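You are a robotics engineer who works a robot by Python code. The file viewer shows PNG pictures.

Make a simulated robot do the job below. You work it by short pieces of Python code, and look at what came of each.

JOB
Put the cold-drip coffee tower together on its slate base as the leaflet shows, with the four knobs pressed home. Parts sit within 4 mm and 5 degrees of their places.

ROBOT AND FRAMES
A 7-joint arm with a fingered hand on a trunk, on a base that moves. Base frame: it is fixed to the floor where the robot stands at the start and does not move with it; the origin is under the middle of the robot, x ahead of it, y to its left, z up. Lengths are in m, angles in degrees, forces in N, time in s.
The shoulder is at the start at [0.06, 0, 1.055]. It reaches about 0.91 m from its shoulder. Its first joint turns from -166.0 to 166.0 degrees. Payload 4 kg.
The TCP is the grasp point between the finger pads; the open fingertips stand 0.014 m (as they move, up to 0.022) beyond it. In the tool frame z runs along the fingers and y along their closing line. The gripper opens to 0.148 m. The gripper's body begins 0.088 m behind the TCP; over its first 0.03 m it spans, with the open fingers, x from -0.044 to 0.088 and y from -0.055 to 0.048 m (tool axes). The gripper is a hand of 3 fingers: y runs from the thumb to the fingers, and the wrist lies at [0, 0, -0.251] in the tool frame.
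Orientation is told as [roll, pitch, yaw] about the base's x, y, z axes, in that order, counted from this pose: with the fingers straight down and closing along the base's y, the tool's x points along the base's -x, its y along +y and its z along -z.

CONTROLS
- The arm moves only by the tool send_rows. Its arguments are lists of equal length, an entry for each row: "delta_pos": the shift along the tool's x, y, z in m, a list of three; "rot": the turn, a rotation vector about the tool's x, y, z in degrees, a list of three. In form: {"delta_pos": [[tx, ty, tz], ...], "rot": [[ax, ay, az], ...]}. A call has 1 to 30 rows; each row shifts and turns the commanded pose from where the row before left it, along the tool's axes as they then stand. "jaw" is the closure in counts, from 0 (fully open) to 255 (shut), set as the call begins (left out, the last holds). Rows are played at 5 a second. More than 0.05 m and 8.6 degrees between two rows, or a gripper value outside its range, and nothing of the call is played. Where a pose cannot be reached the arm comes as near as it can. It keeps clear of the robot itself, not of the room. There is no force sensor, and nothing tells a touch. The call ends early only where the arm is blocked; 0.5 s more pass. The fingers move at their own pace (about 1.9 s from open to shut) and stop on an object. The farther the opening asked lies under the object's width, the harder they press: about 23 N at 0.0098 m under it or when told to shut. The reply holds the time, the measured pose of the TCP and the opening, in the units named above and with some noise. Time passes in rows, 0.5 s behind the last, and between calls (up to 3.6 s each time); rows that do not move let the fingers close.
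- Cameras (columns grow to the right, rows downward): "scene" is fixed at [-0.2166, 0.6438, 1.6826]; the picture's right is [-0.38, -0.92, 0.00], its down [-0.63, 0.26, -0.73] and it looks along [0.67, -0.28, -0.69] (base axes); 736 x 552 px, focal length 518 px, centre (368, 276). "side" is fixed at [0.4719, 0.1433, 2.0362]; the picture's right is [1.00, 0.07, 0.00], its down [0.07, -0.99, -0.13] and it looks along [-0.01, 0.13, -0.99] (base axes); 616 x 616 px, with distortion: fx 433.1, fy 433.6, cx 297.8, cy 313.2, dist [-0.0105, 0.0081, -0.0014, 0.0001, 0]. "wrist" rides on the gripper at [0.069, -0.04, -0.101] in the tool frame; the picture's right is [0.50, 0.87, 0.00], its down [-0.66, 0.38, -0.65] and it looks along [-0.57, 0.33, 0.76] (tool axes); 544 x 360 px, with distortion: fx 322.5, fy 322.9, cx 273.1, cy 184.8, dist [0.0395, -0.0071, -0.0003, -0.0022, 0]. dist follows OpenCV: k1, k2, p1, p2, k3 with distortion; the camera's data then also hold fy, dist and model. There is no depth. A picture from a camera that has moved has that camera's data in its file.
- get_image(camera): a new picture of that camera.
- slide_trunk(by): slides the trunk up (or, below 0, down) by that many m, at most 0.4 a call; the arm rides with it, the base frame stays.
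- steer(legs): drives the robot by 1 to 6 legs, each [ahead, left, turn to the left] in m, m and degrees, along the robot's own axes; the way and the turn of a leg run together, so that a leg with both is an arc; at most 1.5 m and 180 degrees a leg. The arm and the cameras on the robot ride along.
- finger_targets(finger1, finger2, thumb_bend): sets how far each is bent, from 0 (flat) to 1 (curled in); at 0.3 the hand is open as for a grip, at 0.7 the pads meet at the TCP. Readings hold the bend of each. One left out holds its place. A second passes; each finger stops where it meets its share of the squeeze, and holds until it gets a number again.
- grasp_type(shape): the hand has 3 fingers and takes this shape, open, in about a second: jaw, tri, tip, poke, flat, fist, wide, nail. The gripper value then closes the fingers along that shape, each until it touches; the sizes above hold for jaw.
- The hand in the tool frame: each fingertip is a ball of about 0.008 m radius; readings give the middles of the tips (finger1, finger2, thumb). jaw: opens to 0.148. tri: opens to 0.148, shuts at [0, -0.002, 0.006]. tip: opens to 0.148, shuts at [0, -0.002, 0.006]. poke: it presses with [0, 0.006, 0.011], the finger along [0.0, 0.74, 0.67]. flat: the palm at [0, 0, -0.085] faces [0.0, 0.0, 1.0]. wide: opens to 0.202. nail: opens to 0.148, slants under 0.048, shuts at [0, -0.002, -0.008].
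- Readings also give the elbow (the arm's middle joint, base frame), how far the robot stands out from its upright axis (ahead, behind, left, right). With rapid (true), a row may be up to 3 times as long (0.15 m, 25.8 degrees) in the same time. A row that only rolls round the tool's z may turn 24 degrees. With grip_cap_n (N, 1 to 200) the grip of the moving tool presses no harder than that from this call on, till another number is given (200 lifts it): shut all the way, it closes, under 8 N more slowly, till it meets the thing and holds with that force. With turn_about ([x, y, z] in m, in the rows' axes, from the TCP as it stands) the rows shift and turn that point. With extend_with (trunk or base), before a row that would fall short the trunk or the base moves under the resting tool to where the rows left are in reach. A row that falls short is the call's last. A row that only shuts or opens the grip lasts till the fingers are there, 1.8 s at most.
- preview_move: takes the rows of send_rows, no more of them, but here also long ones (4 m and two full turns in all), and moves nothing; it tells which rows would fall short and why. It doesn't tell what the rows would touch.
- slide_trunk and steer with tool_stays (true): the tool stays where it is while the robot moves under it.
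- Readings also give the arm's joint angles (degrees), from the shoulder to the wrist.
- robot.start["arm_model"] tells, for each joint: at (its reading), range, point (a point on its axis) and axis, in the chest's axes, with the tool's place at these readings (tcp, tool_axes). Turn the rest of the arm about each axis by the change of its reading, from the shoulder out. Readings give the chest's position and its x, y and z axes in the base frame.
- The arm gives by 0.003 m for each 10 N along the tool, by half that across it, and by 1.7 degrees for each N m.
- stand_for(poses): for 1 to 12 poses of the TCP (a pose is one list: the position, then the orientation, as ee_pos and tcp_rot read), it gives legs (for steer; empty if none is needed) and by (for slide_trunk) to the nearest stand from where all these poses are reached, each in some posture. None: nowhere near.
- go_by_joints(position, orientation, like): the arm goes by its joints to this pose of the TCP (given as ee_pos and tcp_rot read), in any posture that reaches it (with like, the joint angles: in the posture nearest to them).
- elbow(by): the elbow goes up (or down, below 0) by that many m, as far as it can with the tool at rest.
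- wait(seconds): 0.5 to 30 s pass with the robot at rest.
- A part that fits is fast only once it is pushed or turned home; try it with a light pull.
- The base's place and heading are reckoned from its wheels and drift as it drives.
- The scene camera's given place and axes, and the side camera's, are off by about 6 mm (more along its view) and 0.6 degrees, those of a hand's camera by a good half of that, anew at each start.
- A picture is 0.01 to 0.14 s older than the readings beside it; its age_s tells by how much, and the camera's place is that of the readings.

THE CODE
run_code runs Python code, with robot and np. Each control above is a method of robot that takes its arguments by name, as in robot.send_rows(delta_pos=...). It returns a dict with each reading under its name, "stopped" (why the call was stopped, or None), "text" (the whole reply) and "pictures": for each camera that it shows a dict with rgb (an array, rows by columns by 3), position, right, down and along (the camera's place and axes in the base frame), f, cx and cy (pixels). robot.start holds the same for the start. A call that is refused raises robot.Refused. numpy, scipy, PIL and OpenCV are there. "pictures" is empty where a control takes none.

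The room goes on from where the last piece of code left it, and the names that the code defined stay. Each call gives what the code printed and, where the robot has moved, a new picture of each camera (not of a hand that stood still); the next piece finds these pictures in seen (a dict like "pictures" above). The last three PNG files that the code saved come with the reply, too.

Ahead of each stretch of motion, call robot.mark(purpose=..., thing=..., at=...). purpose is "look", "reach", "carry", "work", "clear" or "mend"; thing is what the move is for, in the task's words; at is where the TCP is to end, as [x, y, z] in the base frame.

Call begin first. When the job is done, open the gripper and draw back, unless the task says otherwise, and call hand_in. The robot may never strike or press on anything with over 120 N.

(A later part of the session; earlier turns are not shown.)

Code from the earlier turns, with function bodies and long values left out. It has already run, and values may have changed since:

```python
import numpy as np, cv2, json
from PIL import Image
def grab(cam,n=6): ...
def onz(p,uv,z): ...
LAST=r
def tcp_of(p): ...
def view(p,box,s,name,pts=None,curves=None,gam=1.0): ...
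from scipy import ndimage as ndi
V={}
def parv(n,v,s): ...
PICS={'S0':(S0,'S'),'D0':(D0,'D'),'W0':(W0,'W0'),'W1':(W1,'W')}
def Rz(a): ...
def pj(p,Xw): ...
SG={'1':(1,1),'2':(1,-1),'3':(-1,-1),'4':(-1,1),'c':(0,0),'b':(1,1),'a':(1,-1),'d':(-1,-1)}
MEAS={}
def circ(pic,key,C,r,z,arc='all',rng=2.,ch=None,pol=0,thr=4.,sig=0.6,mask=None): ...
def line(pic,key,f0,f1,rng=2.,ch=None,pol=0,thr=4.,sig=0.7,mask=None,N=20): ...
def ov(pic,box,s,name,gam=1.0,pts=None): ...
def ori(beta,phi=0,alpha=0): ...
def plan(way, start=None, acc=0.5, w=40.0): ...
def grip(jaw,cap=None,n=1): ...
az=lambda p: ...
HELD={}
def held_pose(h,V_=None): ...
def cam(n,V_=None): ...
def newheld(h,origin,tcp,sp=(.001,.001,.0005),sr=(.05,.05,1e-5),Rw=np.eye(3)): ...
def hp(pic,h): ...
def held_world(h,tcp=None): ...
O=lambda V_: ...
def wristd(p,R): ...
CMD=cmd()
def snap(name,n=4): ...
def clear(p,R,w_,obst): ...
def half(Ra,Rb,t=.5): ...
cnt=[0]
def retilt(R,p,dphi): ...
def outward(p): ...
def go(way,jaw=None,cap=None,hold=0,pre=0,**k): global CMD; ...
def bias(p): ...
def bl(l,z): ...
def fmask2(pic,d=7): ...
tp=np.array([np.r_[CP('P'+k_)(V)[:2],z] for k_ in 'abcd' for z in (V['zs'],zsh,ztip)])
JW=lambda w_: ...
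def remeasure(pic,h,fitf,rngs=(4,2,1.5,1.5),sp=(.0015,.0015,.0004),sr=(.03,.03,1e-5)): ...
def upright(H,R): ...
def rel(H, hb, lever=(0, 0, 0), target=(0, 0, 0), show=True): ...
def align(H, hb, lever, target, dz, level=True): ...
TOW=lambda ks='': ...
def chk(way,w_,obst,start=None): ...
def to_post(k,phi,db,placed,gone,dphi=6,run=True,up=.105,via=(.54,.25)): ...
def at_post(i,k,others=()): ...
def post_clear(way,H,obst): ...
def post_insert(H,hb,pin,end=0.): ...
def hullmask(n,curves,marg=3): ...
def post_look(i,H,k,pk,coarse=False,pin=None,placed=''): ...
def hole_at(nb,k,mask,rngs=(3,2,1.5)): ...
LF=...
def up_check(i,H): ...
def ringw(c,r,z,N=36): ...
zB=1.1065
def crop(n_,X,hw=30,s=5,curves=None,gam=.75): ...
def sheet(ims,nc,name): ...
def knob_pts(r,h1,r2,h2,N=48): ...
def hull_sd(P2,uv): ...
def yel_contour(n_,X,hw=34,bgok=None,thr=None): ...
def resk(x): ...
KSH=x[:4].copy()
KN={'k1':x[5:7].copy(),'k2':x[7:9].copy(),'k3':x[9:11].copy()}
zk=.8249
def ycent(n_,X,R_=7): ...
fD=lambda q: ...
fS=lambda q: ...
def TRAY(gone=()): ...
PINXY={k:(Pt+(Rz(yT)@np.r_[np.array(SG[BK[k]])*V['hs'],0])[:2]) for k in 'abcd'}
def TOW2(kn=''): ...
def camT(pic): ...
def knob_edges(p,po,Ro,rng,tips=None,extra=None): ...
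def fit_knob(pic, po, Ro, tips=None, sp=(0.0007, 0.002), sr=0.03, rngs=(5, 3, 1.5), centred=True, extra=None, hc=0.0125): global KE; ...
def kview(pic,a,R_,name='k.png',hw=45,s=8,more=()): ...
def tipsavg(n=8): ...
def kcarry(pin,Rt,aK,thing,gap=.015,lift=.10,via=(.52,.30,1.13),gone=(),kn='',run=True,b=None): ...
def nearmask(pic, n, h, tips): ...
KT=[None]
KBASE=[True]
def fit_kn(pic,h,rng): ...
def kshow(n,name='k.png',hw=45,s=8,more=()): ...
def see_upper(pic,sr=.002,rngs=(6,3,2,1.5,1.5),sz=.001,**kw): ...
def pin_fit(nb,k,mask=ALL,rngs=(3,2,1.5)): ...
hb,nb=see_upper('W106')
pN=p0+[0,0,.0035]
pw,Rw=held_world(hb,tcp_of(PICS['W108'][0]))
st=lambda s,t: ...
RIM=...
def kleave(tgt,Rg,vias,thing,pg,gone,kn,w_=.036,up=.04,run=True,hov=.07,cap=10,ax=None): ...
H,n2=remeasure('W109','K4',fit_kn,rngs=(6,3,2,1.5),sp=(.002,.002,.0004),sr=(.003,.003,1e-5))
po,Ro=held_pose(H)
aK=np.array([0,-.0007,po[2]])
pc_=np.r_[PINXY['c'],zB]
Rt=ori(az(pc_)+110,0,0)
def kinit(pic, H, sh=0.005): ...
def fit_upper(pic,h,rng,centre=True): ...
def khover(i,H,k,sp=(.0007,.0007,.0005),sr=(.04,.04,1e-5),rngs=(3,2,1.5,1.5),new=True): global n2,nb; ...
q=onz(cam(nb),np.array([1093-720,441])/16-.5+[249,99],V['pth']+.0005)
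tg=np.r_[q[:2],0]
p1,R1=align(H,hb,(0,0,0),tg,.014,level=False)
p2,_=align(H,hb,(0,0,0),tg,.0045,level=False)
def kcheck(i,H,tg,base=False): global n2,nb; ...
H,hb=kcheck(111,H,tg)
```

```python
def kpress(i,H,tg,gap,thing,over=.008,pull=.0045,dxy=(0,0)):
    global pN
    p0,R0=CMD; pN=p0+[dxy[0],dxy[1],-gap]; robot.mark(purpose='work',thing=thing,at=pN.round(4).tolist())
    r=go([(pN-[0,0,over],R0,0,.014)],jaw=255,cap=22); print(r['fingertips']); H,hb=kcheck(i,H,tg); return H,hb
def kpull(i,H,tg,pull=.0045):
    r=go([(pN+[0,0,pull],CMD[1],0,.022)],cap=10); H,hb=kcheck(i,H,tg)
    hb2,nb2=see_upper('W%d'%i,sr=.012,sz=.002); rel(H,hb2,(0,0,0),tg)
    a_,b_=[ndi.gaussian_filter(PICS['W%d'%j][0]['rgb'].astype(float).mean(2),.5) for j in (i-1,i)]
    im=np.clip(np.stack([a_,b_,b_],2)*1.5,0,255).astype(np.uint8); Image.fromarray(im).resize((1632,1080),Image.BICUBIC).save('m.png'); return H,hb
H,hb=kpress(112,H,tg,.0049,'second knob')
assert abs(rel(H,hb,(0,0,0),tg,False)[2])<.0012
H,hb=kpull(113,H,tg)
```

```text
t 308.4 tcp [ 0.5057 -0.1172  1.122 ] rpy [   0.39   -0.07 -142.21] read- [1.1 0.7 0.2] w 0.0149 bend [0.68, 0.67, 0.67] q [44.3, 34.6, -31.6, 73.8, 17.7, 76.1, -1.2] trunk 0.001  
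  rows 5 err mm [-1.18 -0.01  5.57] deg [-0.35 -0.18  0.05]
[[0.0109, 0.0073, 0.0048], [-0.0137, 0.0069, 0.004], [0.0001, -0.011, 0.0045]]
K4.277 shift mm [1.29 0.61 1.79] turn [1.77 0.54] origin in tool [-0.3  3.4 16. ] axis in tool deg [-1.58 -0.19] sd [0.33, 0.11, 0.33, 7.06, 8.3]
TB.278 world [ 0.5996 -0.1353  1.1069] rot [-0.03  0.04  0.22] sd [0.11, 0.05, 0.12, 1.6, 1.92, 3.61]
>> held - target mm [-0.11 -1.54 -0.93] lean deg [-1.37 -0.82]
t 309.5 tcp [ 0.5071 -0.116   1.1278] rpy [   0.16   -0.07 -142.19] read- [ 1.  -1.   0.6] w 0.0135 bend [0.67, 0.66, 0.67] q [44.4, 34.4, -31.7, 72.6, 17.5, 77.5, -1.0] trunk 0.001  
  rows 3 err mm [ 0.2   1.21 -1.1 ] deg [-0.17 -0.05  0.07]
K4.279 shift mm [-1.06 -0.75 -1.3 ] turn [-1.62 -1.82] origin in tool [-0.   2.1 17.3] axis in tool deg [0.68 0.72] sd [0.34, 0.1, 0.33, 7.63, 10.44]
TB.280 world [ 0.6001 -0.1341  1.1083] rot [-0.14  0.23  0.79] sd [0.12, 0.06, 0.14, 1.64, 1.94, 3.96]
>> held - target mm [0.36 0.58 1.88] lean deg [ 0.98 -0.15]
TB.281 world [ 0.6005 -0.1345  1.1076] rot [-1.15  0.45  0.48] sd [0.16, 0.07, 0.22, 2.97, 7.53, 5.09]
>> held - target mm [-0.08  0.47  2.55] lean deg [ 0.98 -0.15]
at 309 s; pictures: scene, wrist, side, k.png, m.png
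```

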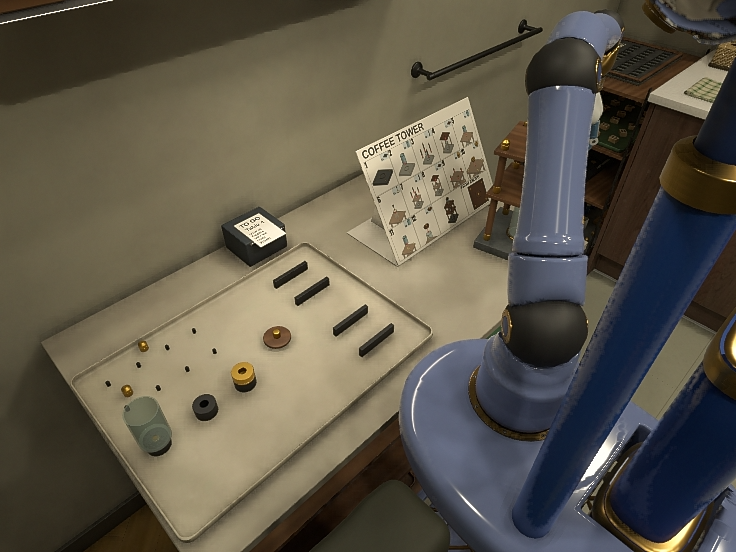

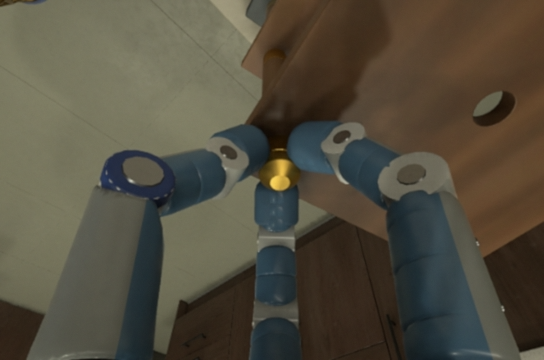

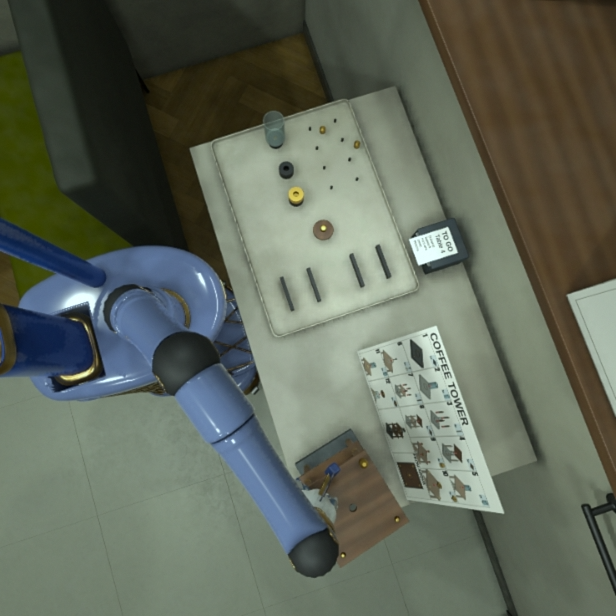

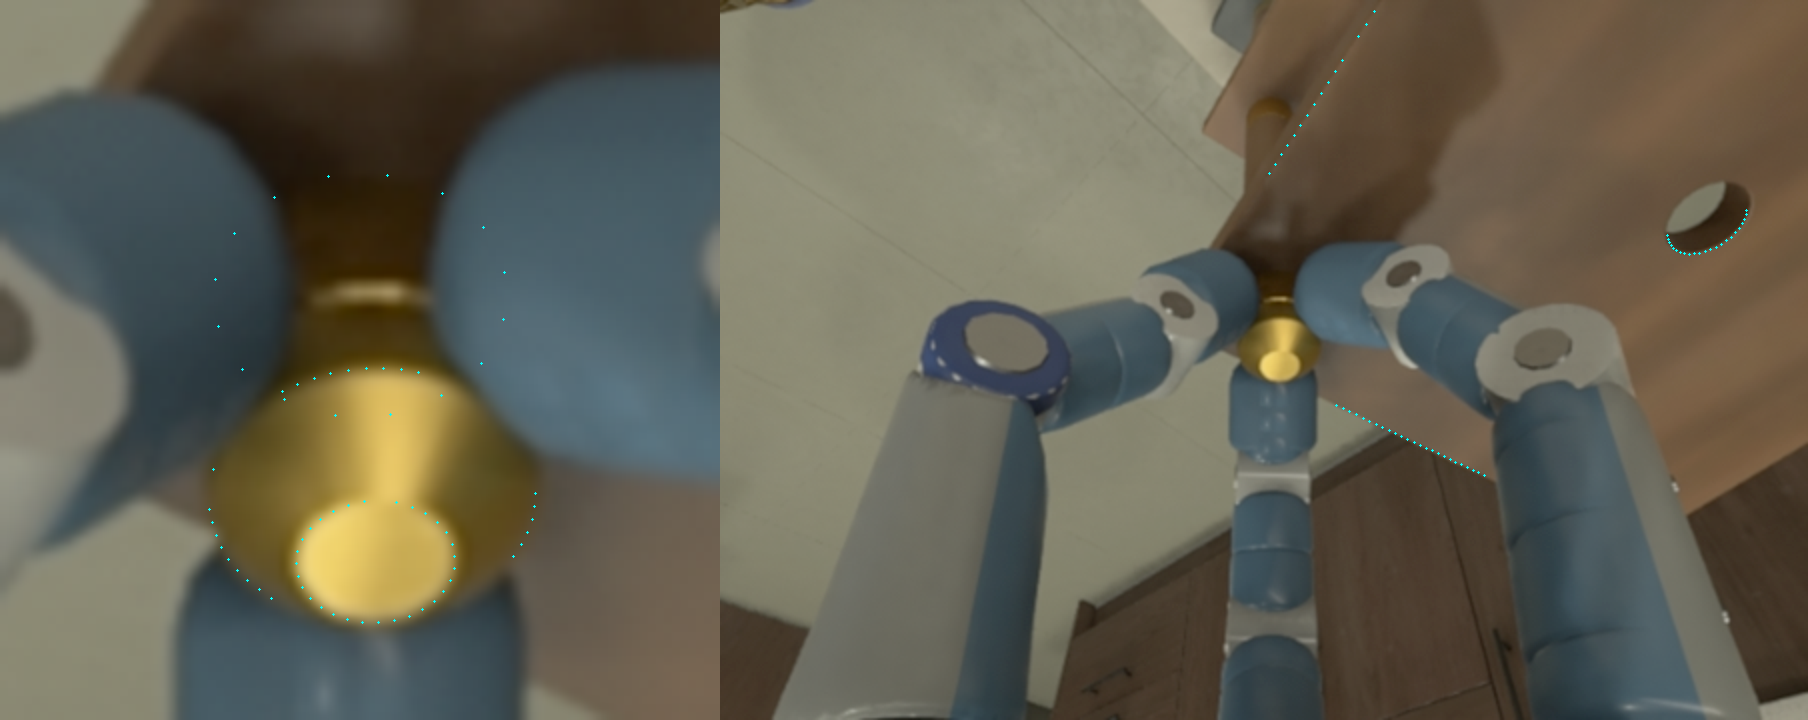

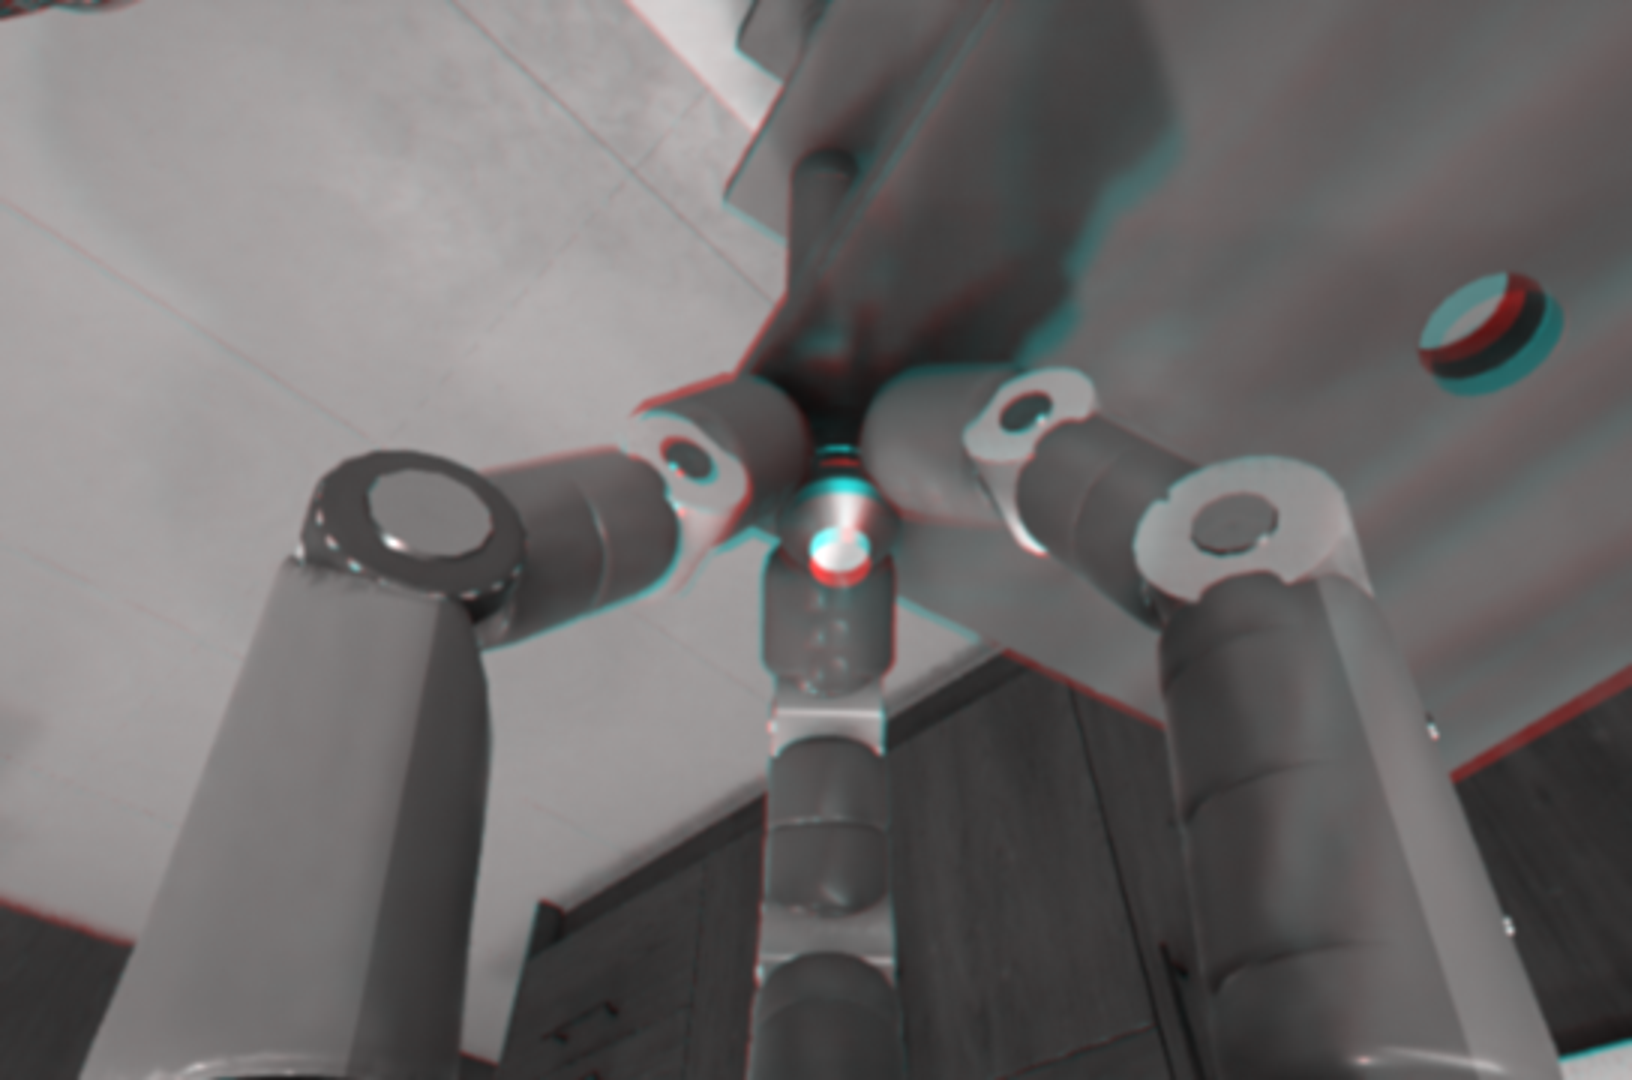

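```python
r=go([(pN-[0,0,.0015],CMD[1],0,.02)])
def kgrasp(k,db,phi,hc):
    c=np.r_[KN[k],zk+hc]; a=az(c); R=ori(a+db,phi,a); return c-R[:,2]*.006,R
pg,Rg=kgrasp('k3',120,17.5,.0175); tgt=pg+bias(pg); print(wristd(tgt,Rg),wristd(tgt-[0,0,.004],Rg))
r=kleave(tgt,Rg,[([.49,.03,1.17],.1,.08),([.46,.48,1.08],.65,.2)],'third knob',pg-[0,0,.003],['k1','k4','k3'],'bc',w_=.034,hov=.075)
snap('W114'); PICS['D114']=(grab('side',24),'D'); PICS['S114']=(grab('scene',24),'S')
newheld('K3',np.r_[KN['k3'],zk],tcp_of(PICS['W114'][0])); KT[0]=np.array(r['fingertips']); KBASE[0]=True
H,n2=remeasure('W114','K3',fit_kn,rngs=(6,3,2,1.5),sp=(.002,.002,.0004),sr=(.003,.003,1e-5)); kshow(n2,hw=60,s=6)
def tips_on(H,tips):
    po,Ro=held_pose(H); u=(np.array(tips)-po)@Ro; print('tips: radius',(np.hypot(u[:,0],u[:,1])*1000).round(1),'height',(u[:,2]*1000).round(1))
tips_on(H,r['fingertips'])
Image.fromarray(np.hstack([view(cam(n_),(475,110,600,275),5.5,None,gam=.8) for n_ in ('S109','S114')])).save('m.png')
```

```text
t 310.4 tcp [ 0.5057 -0.1176  1.1237] rpy [   0.24   -0.11 -142.13] read- [ 1.5 -0.6 -0.6] w 0.0137 bend [0.67, 0.66, 0.67] q [44.3, 34.5, -31.6, 73.3, 17.6, 76.7, -1.1] trunk 0.001  
  rows 2 err mm [-1.2  -0.39  0.82] deg [-0.26 -0.06  0.13]
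0.6490242178948151 0.6494449031934272
max reach 0.649 rows 27 [('big', -12.4), ('board', 2.4), ('pinc', 5.7), ('tpS2', 12.2), ('tpS1', 22.9)]
[('big', -12.4), ('pinc', 5.7), ('tpS2', 12.2), ('tpS1', 22.9)]
Traceback (most recent call last):
  File "code179", line 5, in <module>
    r=kleave(tgt,Rg,[([.49,.03,1.17],.1,.08),([.46,.48,1.08],.65,.2)],'third knob',pg-[0,0,.003],['k1','k4','k3'],'bc',w_=.034,hov=.075)
  File "code174", line 9, in kleave
    cl=chk(way,w_,{**TRAY(gone),**TOW2(kn),**LF,**RIM}); print([(k,v) for k,v in sorted(cl.items(),key=lambda x:x[1]) if k!='board'][:4]); assert min(v for k,v in cl.items() if k!='board')>.5
                                                                                                                                                  ^^^^^^^^^^^^^^^^^^^^^^^^^^^^^^^^^^^^^^^^^^^^^
AssertionError
at 310 s; pictures: scene, wrist, side
```

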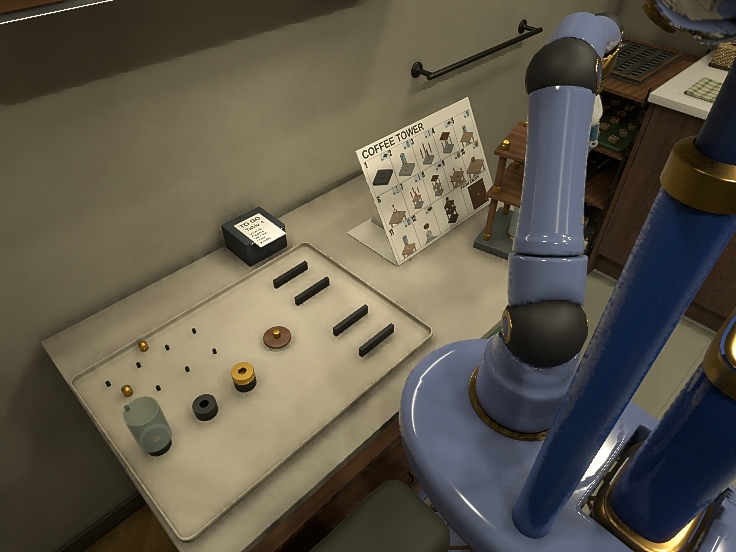

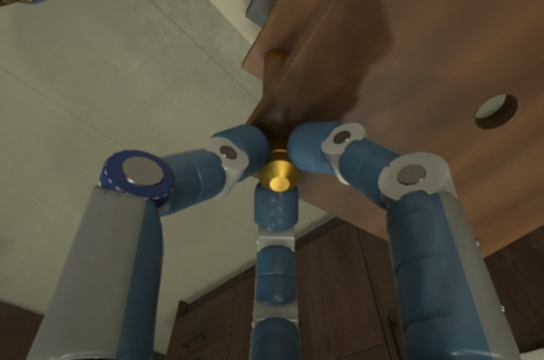

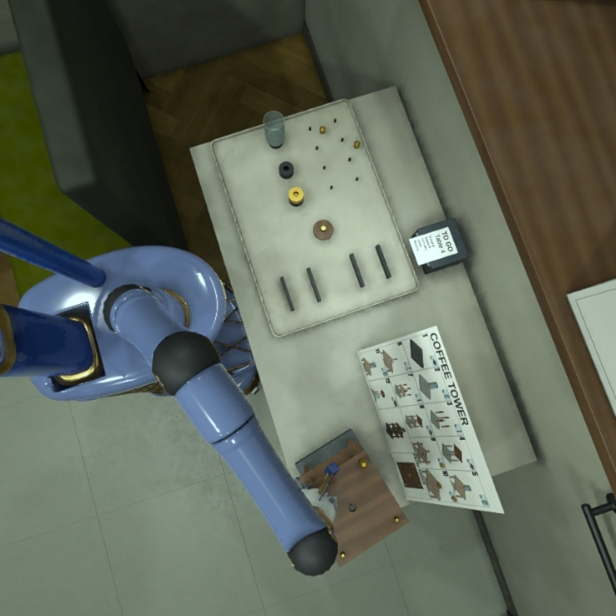

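```python
def tiph(pg,Rg,rt):
    return np.array([(pg+Rg@np.array([rt*np.cos(a),rt*np.sin(a),.006]))[2]-zk for a in np.radians([30,150,270])])
for k,phi,hc,w_ in (('k3',17.5,.0145,.03),('k2',24.5,.015,.024)):
  for db in (0,20,40,60,70,80,90,100,120):
    pg,Rg=kgrasp(k,db,phi,hc); cl=clear(pg,Rg,w_,{**TRAY(['k1','k4','k3',k]),**RIM}); print(k,db,round(wristd(pg+bias(pg),Rg),4),(tiph(pg,Rg,.0155)*1000).round(1),(tiph(pg,Rg,w_/2+.008)*1000).round(1),sorted(cl.items(),key=lambda x:x[1])[:1],[(k_,v) for k_,v in sorted(cl.items(),key=lambda x:x[1]) if k_[0]!='r'][:2])
```

```text
k3 0 0.6493 [16.8  9.8 16.8] [18.   7.6 18. ] [('tpS2', 9.4)] [('tpS2', 9.4), ('tpS1', 19.5)]
k3 20 0.6493 [18.1 10.1 15.3] [19.8  8.  15.7] [('tpS2', 4.7)] [('tpS2', 4.7), ('tpS1', 10.3)]
k3 40 0.6493 [18.9 10.9 13.7] [21.   9.2 13.3] [('tpS1', 2.0)] [('tpS1', 2.0), ('tpS2', 11.3)]
k3 60 0.6493 [19.2 12.2 12.2] [21.4 11.  11. ] [('tpS1', -0.9)] [('tpS1', -0.9), ('tpL1', 18.0)]
k3 70 0.6493 [19.1 12.9 11.5] [21.3 12.1 10.1] [('tpS1', 1.3)] [('tpS1', 1.3), ('tpL1', 20.1)]
k3 80 0.6493 [18.9 13.7 10.9] [21.  13.3  9.2] [('tpS1', 5.1)] [('tpS1', 5.1), ('tpL1', 22.9)]
k3 90 0.6493 [18.5 14.5 10.5] [20.5 14.5  8.5] [('tpS1', 9.6)] [('tpS1', 9.6), ('big', 23.0)]
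k3 100 0.6493 [18.1 15.3 10.1] [19.8 15.7  8. ] [('big', 8.4)] [('big', 8.4), ('tpS1', 14.4)]
k3 120 0.6493 [16.8 16.8  9.8] [18.  18.   7.6] [('big', -14.3)] [('big', -14.3), ('tpS2', 9.4)]
k2 0 0.6502 [18.2  8.6 18.2] [19.1  6.7 19.1] [('rf15', -4.2)] [('tpL3', 2.4), ('tpL2', 23.4)]
k2 20 0.6502 [19.9  9.  16.1] [21.4  7.2 16.4] [('rf16', -2.7)] [('tpL3', -2.2), ('tpL2', 14.4)]
k2 40 0.6502 [21.  10.1 13.9] [22.8  8.6 13.6] [('rf18', -1.3)] [('tpL3', 4.7), ('tpL2', 7.6)]
k2 60 0.6502 [21.4 11.8 11.8] [23.3 10.9 10.9] [('rf20', -0.5)] [('tpL2', 6.6), ('tpL3', 16.5)]
k2 70 0.6502 [21.3 12.8 10.9] [23.2 12.2  9.7] [('rf20', 0.2)] [('tpL2', 9.1), ('tpL3', 22.2)]
k2 80 0.6502 [21.  13.9 10.1] [22.8 13.6  8.6] [('rf21', 1.1)] [('tpL2', 13.0), ('tpL3', 25.6)]
k2 90 0.6502 [20.6 15.   9.4] [22.2 15.   7.8] [('rf13', 1.0)] [('tpL2', 17.5), ('tpL3', 20.3)]
k2 100 0.6502 [19.9 16.1  9. ] [21.4 16.4  7.2] [('rf14', -1.5)] [('tpL3', 14.3), ('tpL2', 22.3)]
k2 120 0.6502 [18.2 18.2  8.6] [19.1 19.1  6.7] [('rf15', -4.2)] [('tpL3', 2.4), ('tpL2', 23.4)]
at 310 s; pictures: none, as the robot has not moved
```

```python
pg,Rg=kgrasp('k3',85,17.5,.0175); tgt=pg+bias(pg)
r=kleave(tgt,Rg,[([.49,.03,1.17],.1,.08),([.48,.48,1.08],.65,.2)],'third knob',pg-[0,0,.004],['k1','k4','k3'],'bc',w_=.034,hov=.075)
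snap('W114'); PICS['D114']=(grab('side',24),'D'); PICS['S114']=(grab('scene',24),'S')
newheld('K3',np.r_[KN['k3'],zk],tcp_of(PICS['W114'][0])); KT[0]=np.array(r['fingertips']); KBASE[0]=True
H,n2=remeasure('W114','K3',fit_kn,rngs=(6,3,2,1.5),sp=(.002,.002,.0004),sr=(.003,.003,1e-5)); kshow(n2,hw=60,s=6)
def tips_on(H,tips):
    po,Ro=held_pose(H); u=(np.array(tips)-po)@Ro; print('tips: radius',(np.hypot(u[:,0],u[:,1])*1000).round(1),'height',(u[:,2]*1000).round(1))
tips_on(H,r['fingertips'])
Image.fromarray(np.hstack([view(cam(n_),(475,110,600,275),5.5,None,gam=.8) for n_ in ('S109','S114')])).save('m.png')
```

```text
max reach 0.649 rows 27 [('board', 2.4), ('pinc', 5.7), ('tpS1', 6.9), ('tpL1', 23.5), ('tpL2', 26.0)]
[('pinc', 5.7), ('tpS1', 6.9), ('tpL1', 23.5), ('tpL2', 26.0)]
t 311.7 tcp [ 0.5066 -0.1167  1.1231] rpy [   0.19   -0.16 -142.2 ] read- [ 1.4  0.3 -0.5] w 0.0337 bend [0.61, 0.61, 0.61] q [44.4, 34.6, -31.6, 73.4, 17.6, 76.6, -1.1] trunk 0.001  
  tips [[0.0206, 0.0112, 0.0061], [-0.0222, 0.0121, 0.0054], [0.0004, -0.0248, 0.0063]]
t 317.7 tcp [0.4874 0.8539 0.8477] rpy [ 14.47   9.97 -65.13] read- [0.5 0.1 0.7] w 0.0334 bend [0.61, 0.61, 0.61] q [-35.2, 78.6, 5.2, 35.5, -6.2, 48.6, 37.2] trunk 0.001  
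  rows 27 err mm [-0.79  0.07 -1.42] deg [ 0.03  0.03 -0.12]
K3.282 shift mm [-0.06 -0.06  0.07] turn [0.  0.3] origin in tool [-4.5 -5.4 21.6] axis in tool deg [ 9.8  14.36] sd [0.17, 0.06, 0.23, 2.29, 2.49]
k.png origin 202 92 scale 6
tips: radius [24.6 24.5 22.9] height [23.2 16.8 10.6]
at 318 s; pictures: scene, wrist, side, k.png, m.png
```

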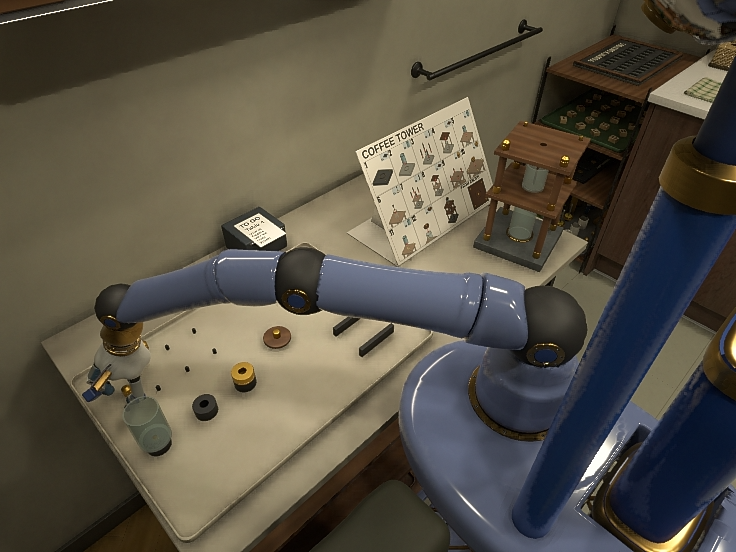

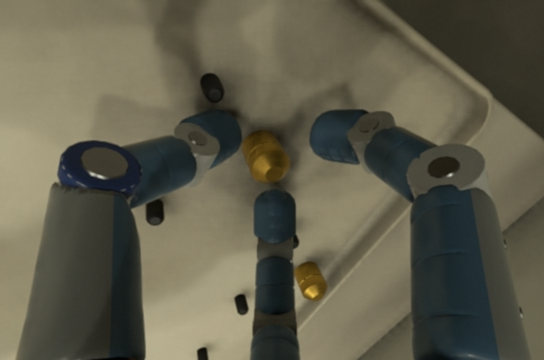

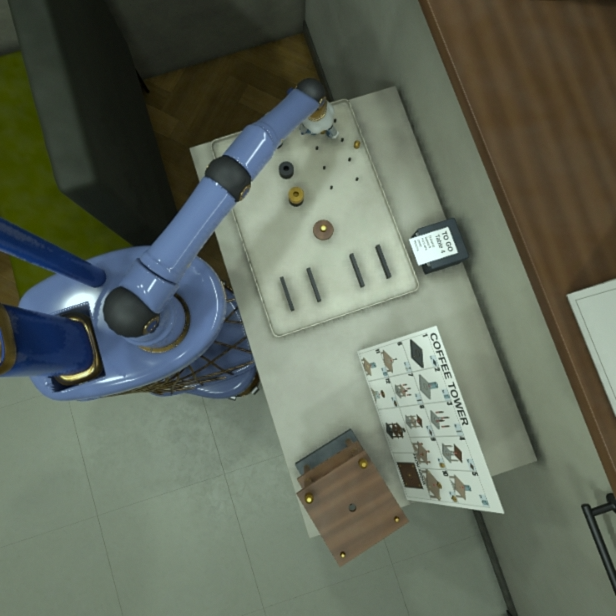

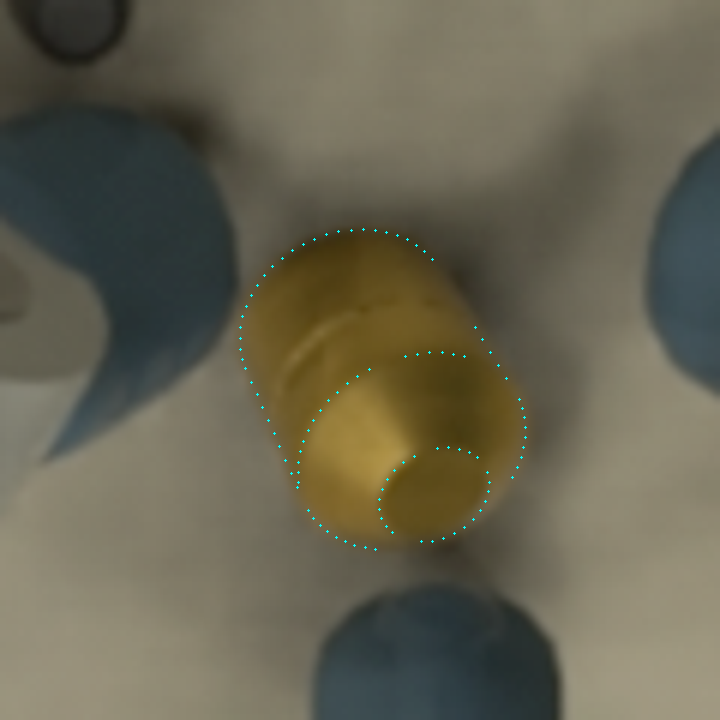

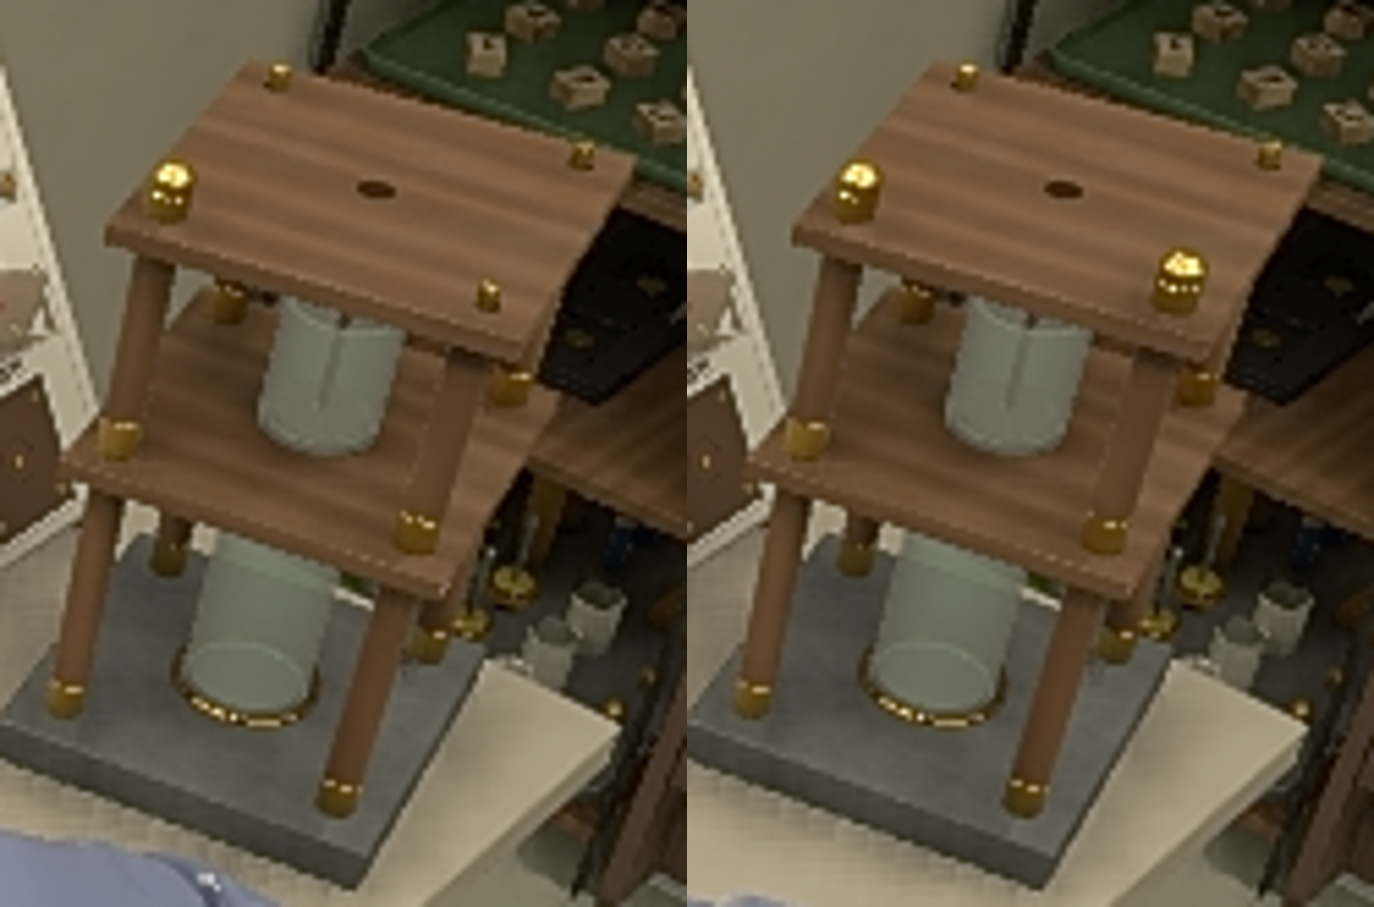

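```python
p0,R0=CMD
r=go([(p0-outward(p0)*.0006-[0,0,.0038],R0,0,.02)],jaw=JW(.024))
tp=tcp_of(r['pictures']['wrist']); newheld('K3',np.r_[KN['k3'],zk],tp); tips_on('K3',r['fingertips'])
r=grip(255,7)
snap('W115',6); KT[0]=np.array(r['fingertips']); KBASE[0]=False
H=kinit('W115','K3'); H,n2=remeasure('W115',H,fit_kn,rngs=(4,3,2,1.5),sp=(.001,.001,.0006),sr=(.08,.08,1e-5)); kshow(n2,hw=60,s=6); tips_on(H,r['fingertips'])
pw,Rw=held_world(H,tcp_of(PICS['W115'][0])); print(pw,np.degrees(np.arcsin(Rw[:2,2])))
```

```text
t 318.3 tcp [0.4868 0.8532 0.8431] rpy [ 14.41  10.05 -65.11] read- [1.5 1.2 1.5] w 0.0248 bend [0.64, 0.64, 0.63] q [-35.2, 78.7, 5.1, 35.9, -6.2, 48.1, 37.2] trunk 0.001  
  rows 1 err mm [-1.   -0.09 -2.25] deg [ 0.08  0.11 -0.09]
Traceback (most recent call last):
  File "code182", line 3, in <module>
    tp=tcp_of(r['pictures']['wrist']); newheld('K3',np.r_[KN['k3'],zk],tp); tips_on('K3',r['fingertips'])
              ~~~~~~~~~~~~~^^^^^^^^^
KeyError: 'wrist'
at 318 s; pictures: scene, wrist, side
```

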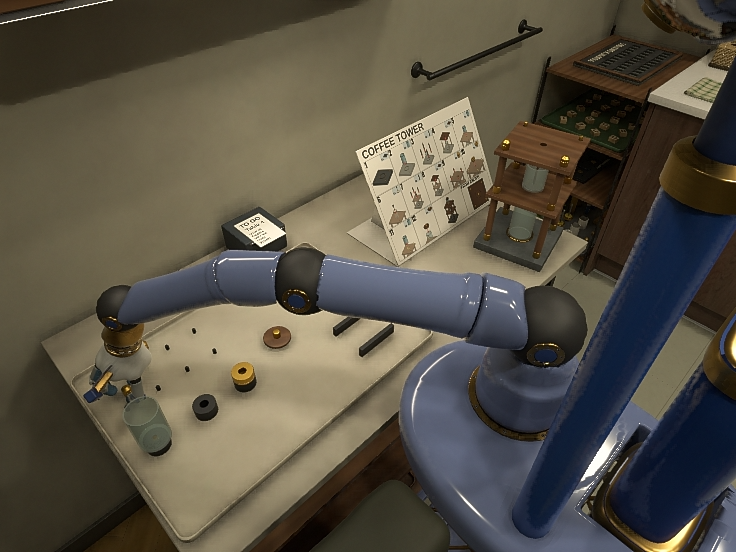

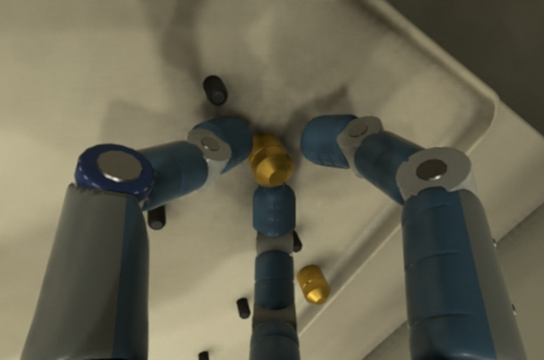

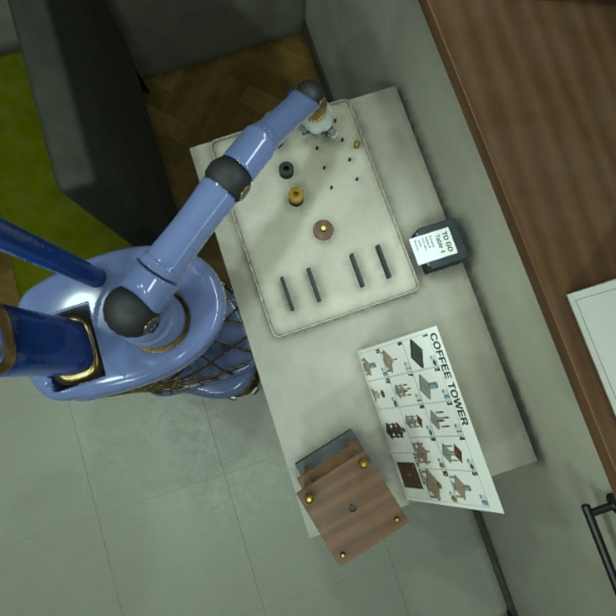

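```python
tp=tcp_of(grab('wrist',1)); newheld('K3',np.r_[KN['k3'],zk],tp); tips_on('K3',r['fingertips'])
r=grip(255,7)
snap('W115',6); KT[0]=np.array(r['fingertips']); KBASE[0]=False
H=kinit('W115','K3'); H,n2=remeasure('W115',H,fit_kn,rngs=(4,3,2,1.5),sp=(.001,.001,.0006),sr=(.08,.08,1e-5)); kshow(n2,hw=60,s=6); tips_on(H,r['fingertips'])
pw,Rw=held_world(H,tcp_of(PICS['W115'][0])); print(pw,np.degrees(np.arcsin(Rw[:2,2])))
```

```text
tips: radius [20.1 17.8 17.4] height [18.6 12.8  8.2]
t 319.5 tcp [0.4868 0.8531 0.8433] rpy [ 14.41  10.05 -65.11] read- [1.5 1.3 1.5] w 0.0184 bend [0.67, 0.67, 0.65] q [-35.2, 78.6, 5.1, 35.9, -6.2, 48.2, 37.2] trunk 0.001  
  tips [[0.0128, 0.0069, 0.0044], [-0.0117, 0.0063, 0.005], [0.0004, -0.0153, 0.0048]]
coarse [ 1.8194  0.0042 -0.0018]
K3.284 shift mm [ 1.04 -0.39 -0.59] turn [1.47 0.03] origin in tool [ 0.2 -4.4 18.3] axis in tool deg [ 8.67 13.52] sd [0.38, 0.13, 0.41, 8.25, 10.7]
k.png origin 209 90 scale 6
tips: radius [12.6 15.9 13.9] height [17.9 13.5 10.4]
[0.4856 0.8564 0.8248] [ 0.0265 -1.4659]
at 320 s; pictures: scene, wrist, side, k.png
```

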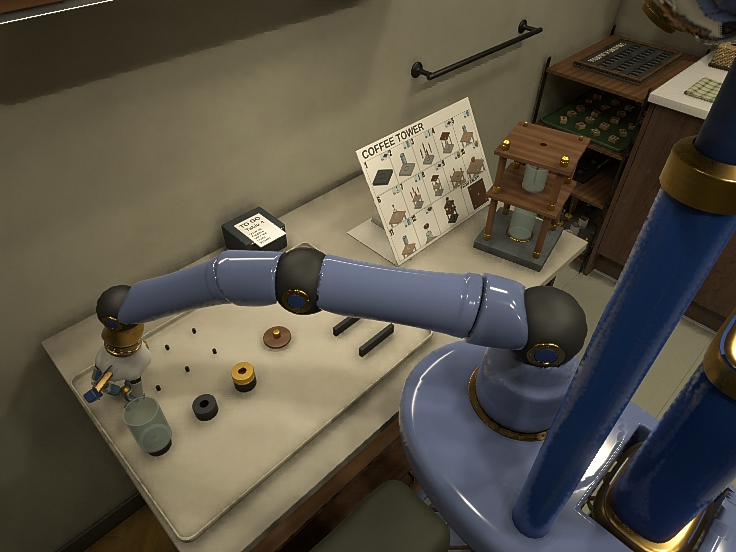

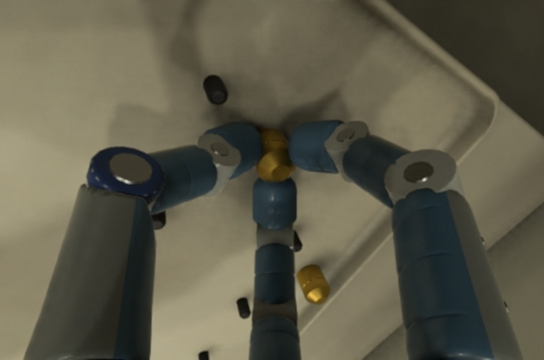

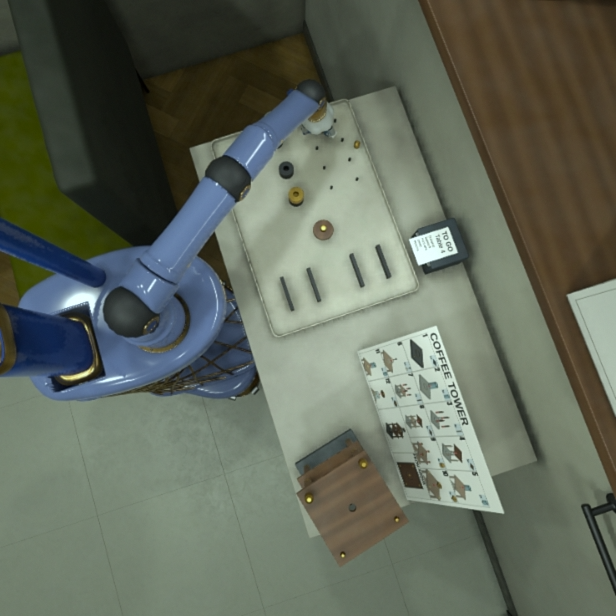

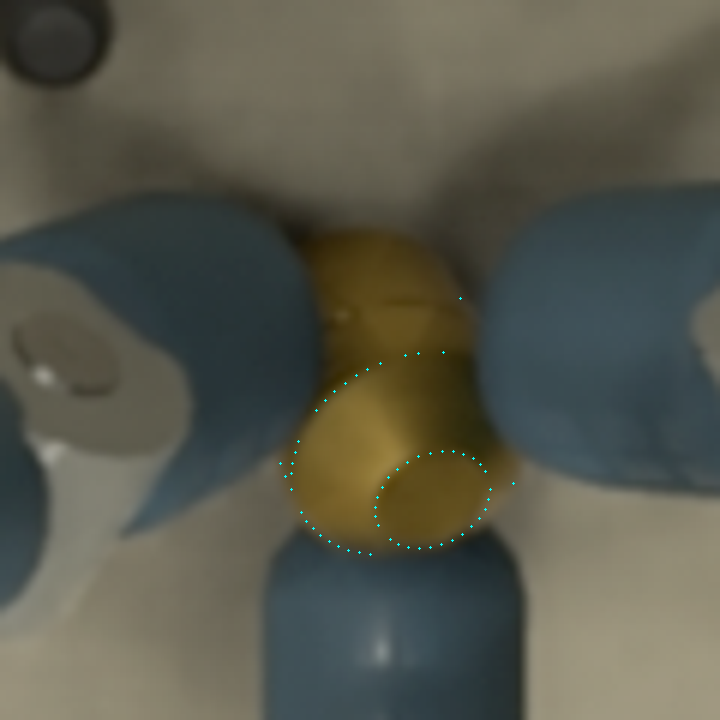

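```python
p0,R0=CMD; robot.mark(purpose='carry',thing='third knob',at=[*PINXY['d'].round(4).tolist(),1.125])
r=go([(p0+[0,0,.06],R0,0,.12)])
snap('W116',6); KT[0]=np.array(r['fingertips']); KBASE[0]=True; H0=H
H=kinit('W116',H,.004); H,n2=remeasure('W116',H,fit_kn,rngs=(5,4,3,2,1.5),sp=(.001,.001,.0006),sr=(.1,.1,1e-5)); kshow(n2,hw=60,s=6); tips_on(H,r['fingertips'])
pw,Rw=held_world(H,tcp_of(PICS['W116'][0])); print(pw,np.degrees(np.arcsin(Rw[:2,2])))
```

```text
t 320.8 tcp [0.4873 0.8532 0.9028] rpy [ 14.39   9.88 -65.09] read- [0.8 0.1 1.4] w 0.0183 bend [0.67, 0.67, 0.65] q [-35.0, 71.8, 5.2, 39.2, -5.9, 51.7, 37.2] trunk 0.001  
  rows 4 err mm [-0.51 -0.05 -2.52] deg [-0.08  0.06 -0.07]
coarse [ 1.824   0.0008 -0.0004]
K3.286 shift mm [ 0.7  -0.49  0.26] turn [ 1.12 -2.56] origin in tool [ 0.3 -3.7 18.2] axis in tool deg [ 8.72 10.8 ] sd [0.24, 0.07, 0.32, 3.88, 5.11]
k.png origin 210 90 scale 6
tips: radius [12.7 15.9 14. ] height [17.3 12.9 10.8]
[0.4867 0.8568 0.8846] [-2.5768 -2.4191]
at 321 s; pictures: scene, wrist, side, k.png
```

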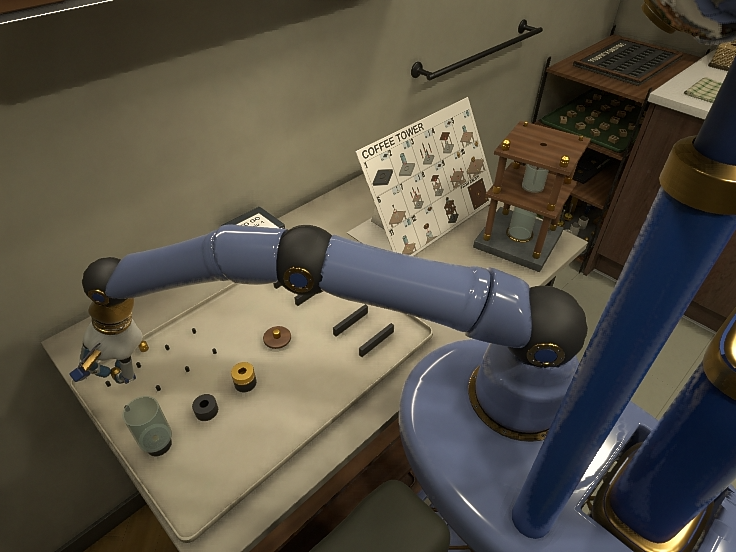

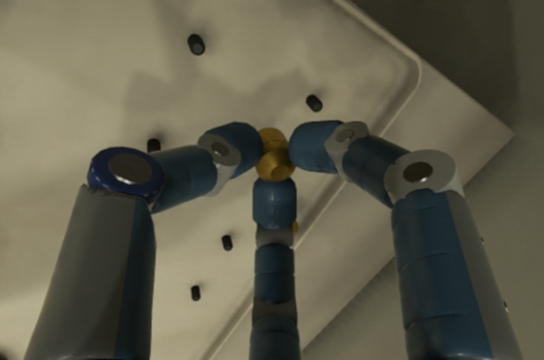

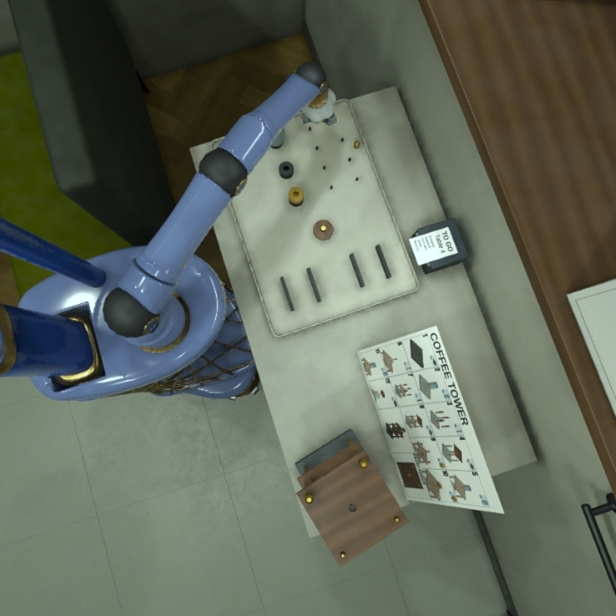

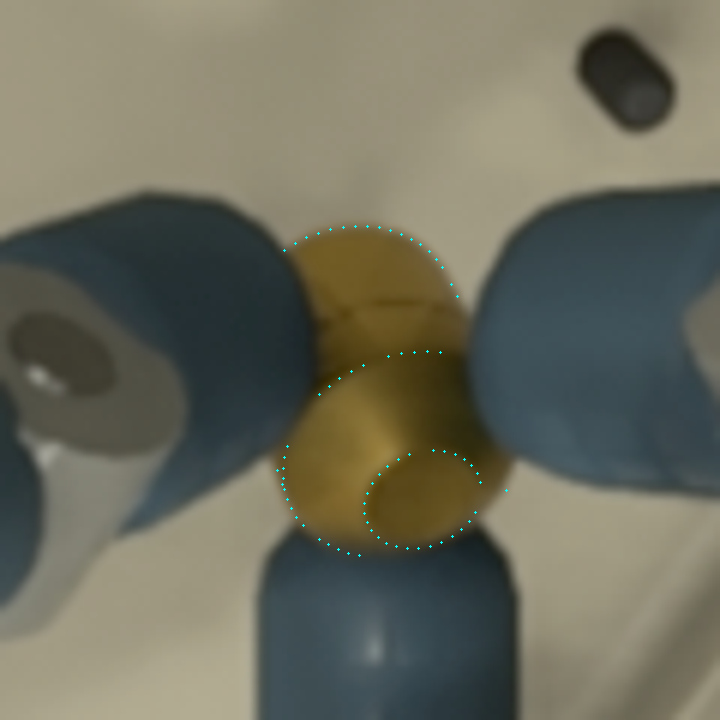

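```python
def kcarry2(pin,Rt,aK,thing,gap=.016,via=(.52,.33,1.13),gone=(),kn='',run=True,up=.012,first=None):
    p0,R0=CMD; tg=np.r_[PINXY[pin],zB]; ph_=tg+[0,0,.009+gap]-Rt@aK; ph_=ph_+bias(ph_); d=np.array(via)-ph_; d[2]=0; d/=np.linalg.norm(d); d=(d-outward(ph_)*.6); d/=np.linalg.norm(d)
    way=[(p0+[0,0,.05]-outward(p0)*.025,R0,.04,.18),(via,half(R0,Rt,.5),.2,.24),(ph_+d*.08+[0,0,.026],half(R0,Rt,.96),.06,.22),(ph_+[0,0,up],Rt,up,.16),(ph_,Rt,0,.08)]
    cl=chk(way,.018,{**TRAY(gone),**TOW2(kn),**LF}); assert min(cl.values())>2
    out=plan(way,CMD); kb=np.array([p+R@aK for p,R in out]); print('knob base',kb[-9:].round(3).tolist())
    if not run: return
    robot.mark(purpose='carry',thing=thing,at=(tg-Rt@aK).round(4).tolist()); return go(way)
pd_=np.r_[PINXY['d'],zB]; Rt=upright(H,Rz(az(pd_)-az(CMD[0]))@CMD[1]); Rt=retilt(Rt,pd_,-1.2); print(np.degrees(np.arccos(-Rt[2,2])),np.degrees(np.arctan2(Rt[1,2],Rt[0,2])),az(pd_))
aK=held_pose(H)[0]
r=kcarry2('d',Rt,aK,'third knob',gone=['k1','k4','k3'],kn='bc')
H,hb,tg=khover(117,H,'d',sr=(.06,.06,1e-5),rngs=(4,3,2,1.5)); tips_on(H,r['fingertips'])
```

```text
12.821021028604152 -40.591799016150574 -44.73029804170816
max reach 0.6539 rows 29 [('pind', 20.2), ('board', 27.6), ('pinc', 35.4), ('big', 41.4), ('pinb', 46.3)]
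knob base [[0.544, 0.023, 1.142], [0.547, -0.02, 1.146], [0.55, -0.062, 1.15], [0.553, -0.105, 1.154], [0.558, -0.144, 1.155], [0.566, -0.178, 1.154], [0.577, -0.207, 1.149], [0.584, -0.227, 1.141], [0.585, -0.229, 1.132]]
t 327.0 tcp [ 0.5812 -0.2284  1.1498] rpy [  10.19    7.92 -169.03] read- [ 2.6 -1.9 -0.6] w 0.0176 bend [0.67, 0.68, 0.65] q [57.0, 54.0, -34.1, 34.4, 29.9, 83.5, 26.1] trunk 0.001  
  rows 29 err mm [-1.02  1.8  -0.99] deg [-0.23  0.12  0.12]
coarse [1.2515 0.001  0.0002]
K3.288 shift mm [ 0.58 -0.67 -1.03] turn [ 2.05 -3.69] origin in tool [ 0.4 -2.5 19.3] axis in tool deg [8.36 6.65] sd [0.2, 0.06, 0.29, 3.81, 4.81]
TB.289 world [ 0.5987 -0.1337  1.1064] rot [-0.    0.    0.35] sd [0.35, 0.63, 0.97, 1.99, 1.97, 2.68]
pin d offset mm [-0.06  0.53] [0.14, 0.15]
>> held - target mm [ 0.46 -3.31 24.23] lean deg [-0.29  3.22]
o.png origin 0 0 scale 2
pin crop origin 233 98
tips: radius [12.6 16.  14.5] height [17.5 13.3 12.8]
at 327 s; pictures: scene, wrist, side, o.png, k.png
```

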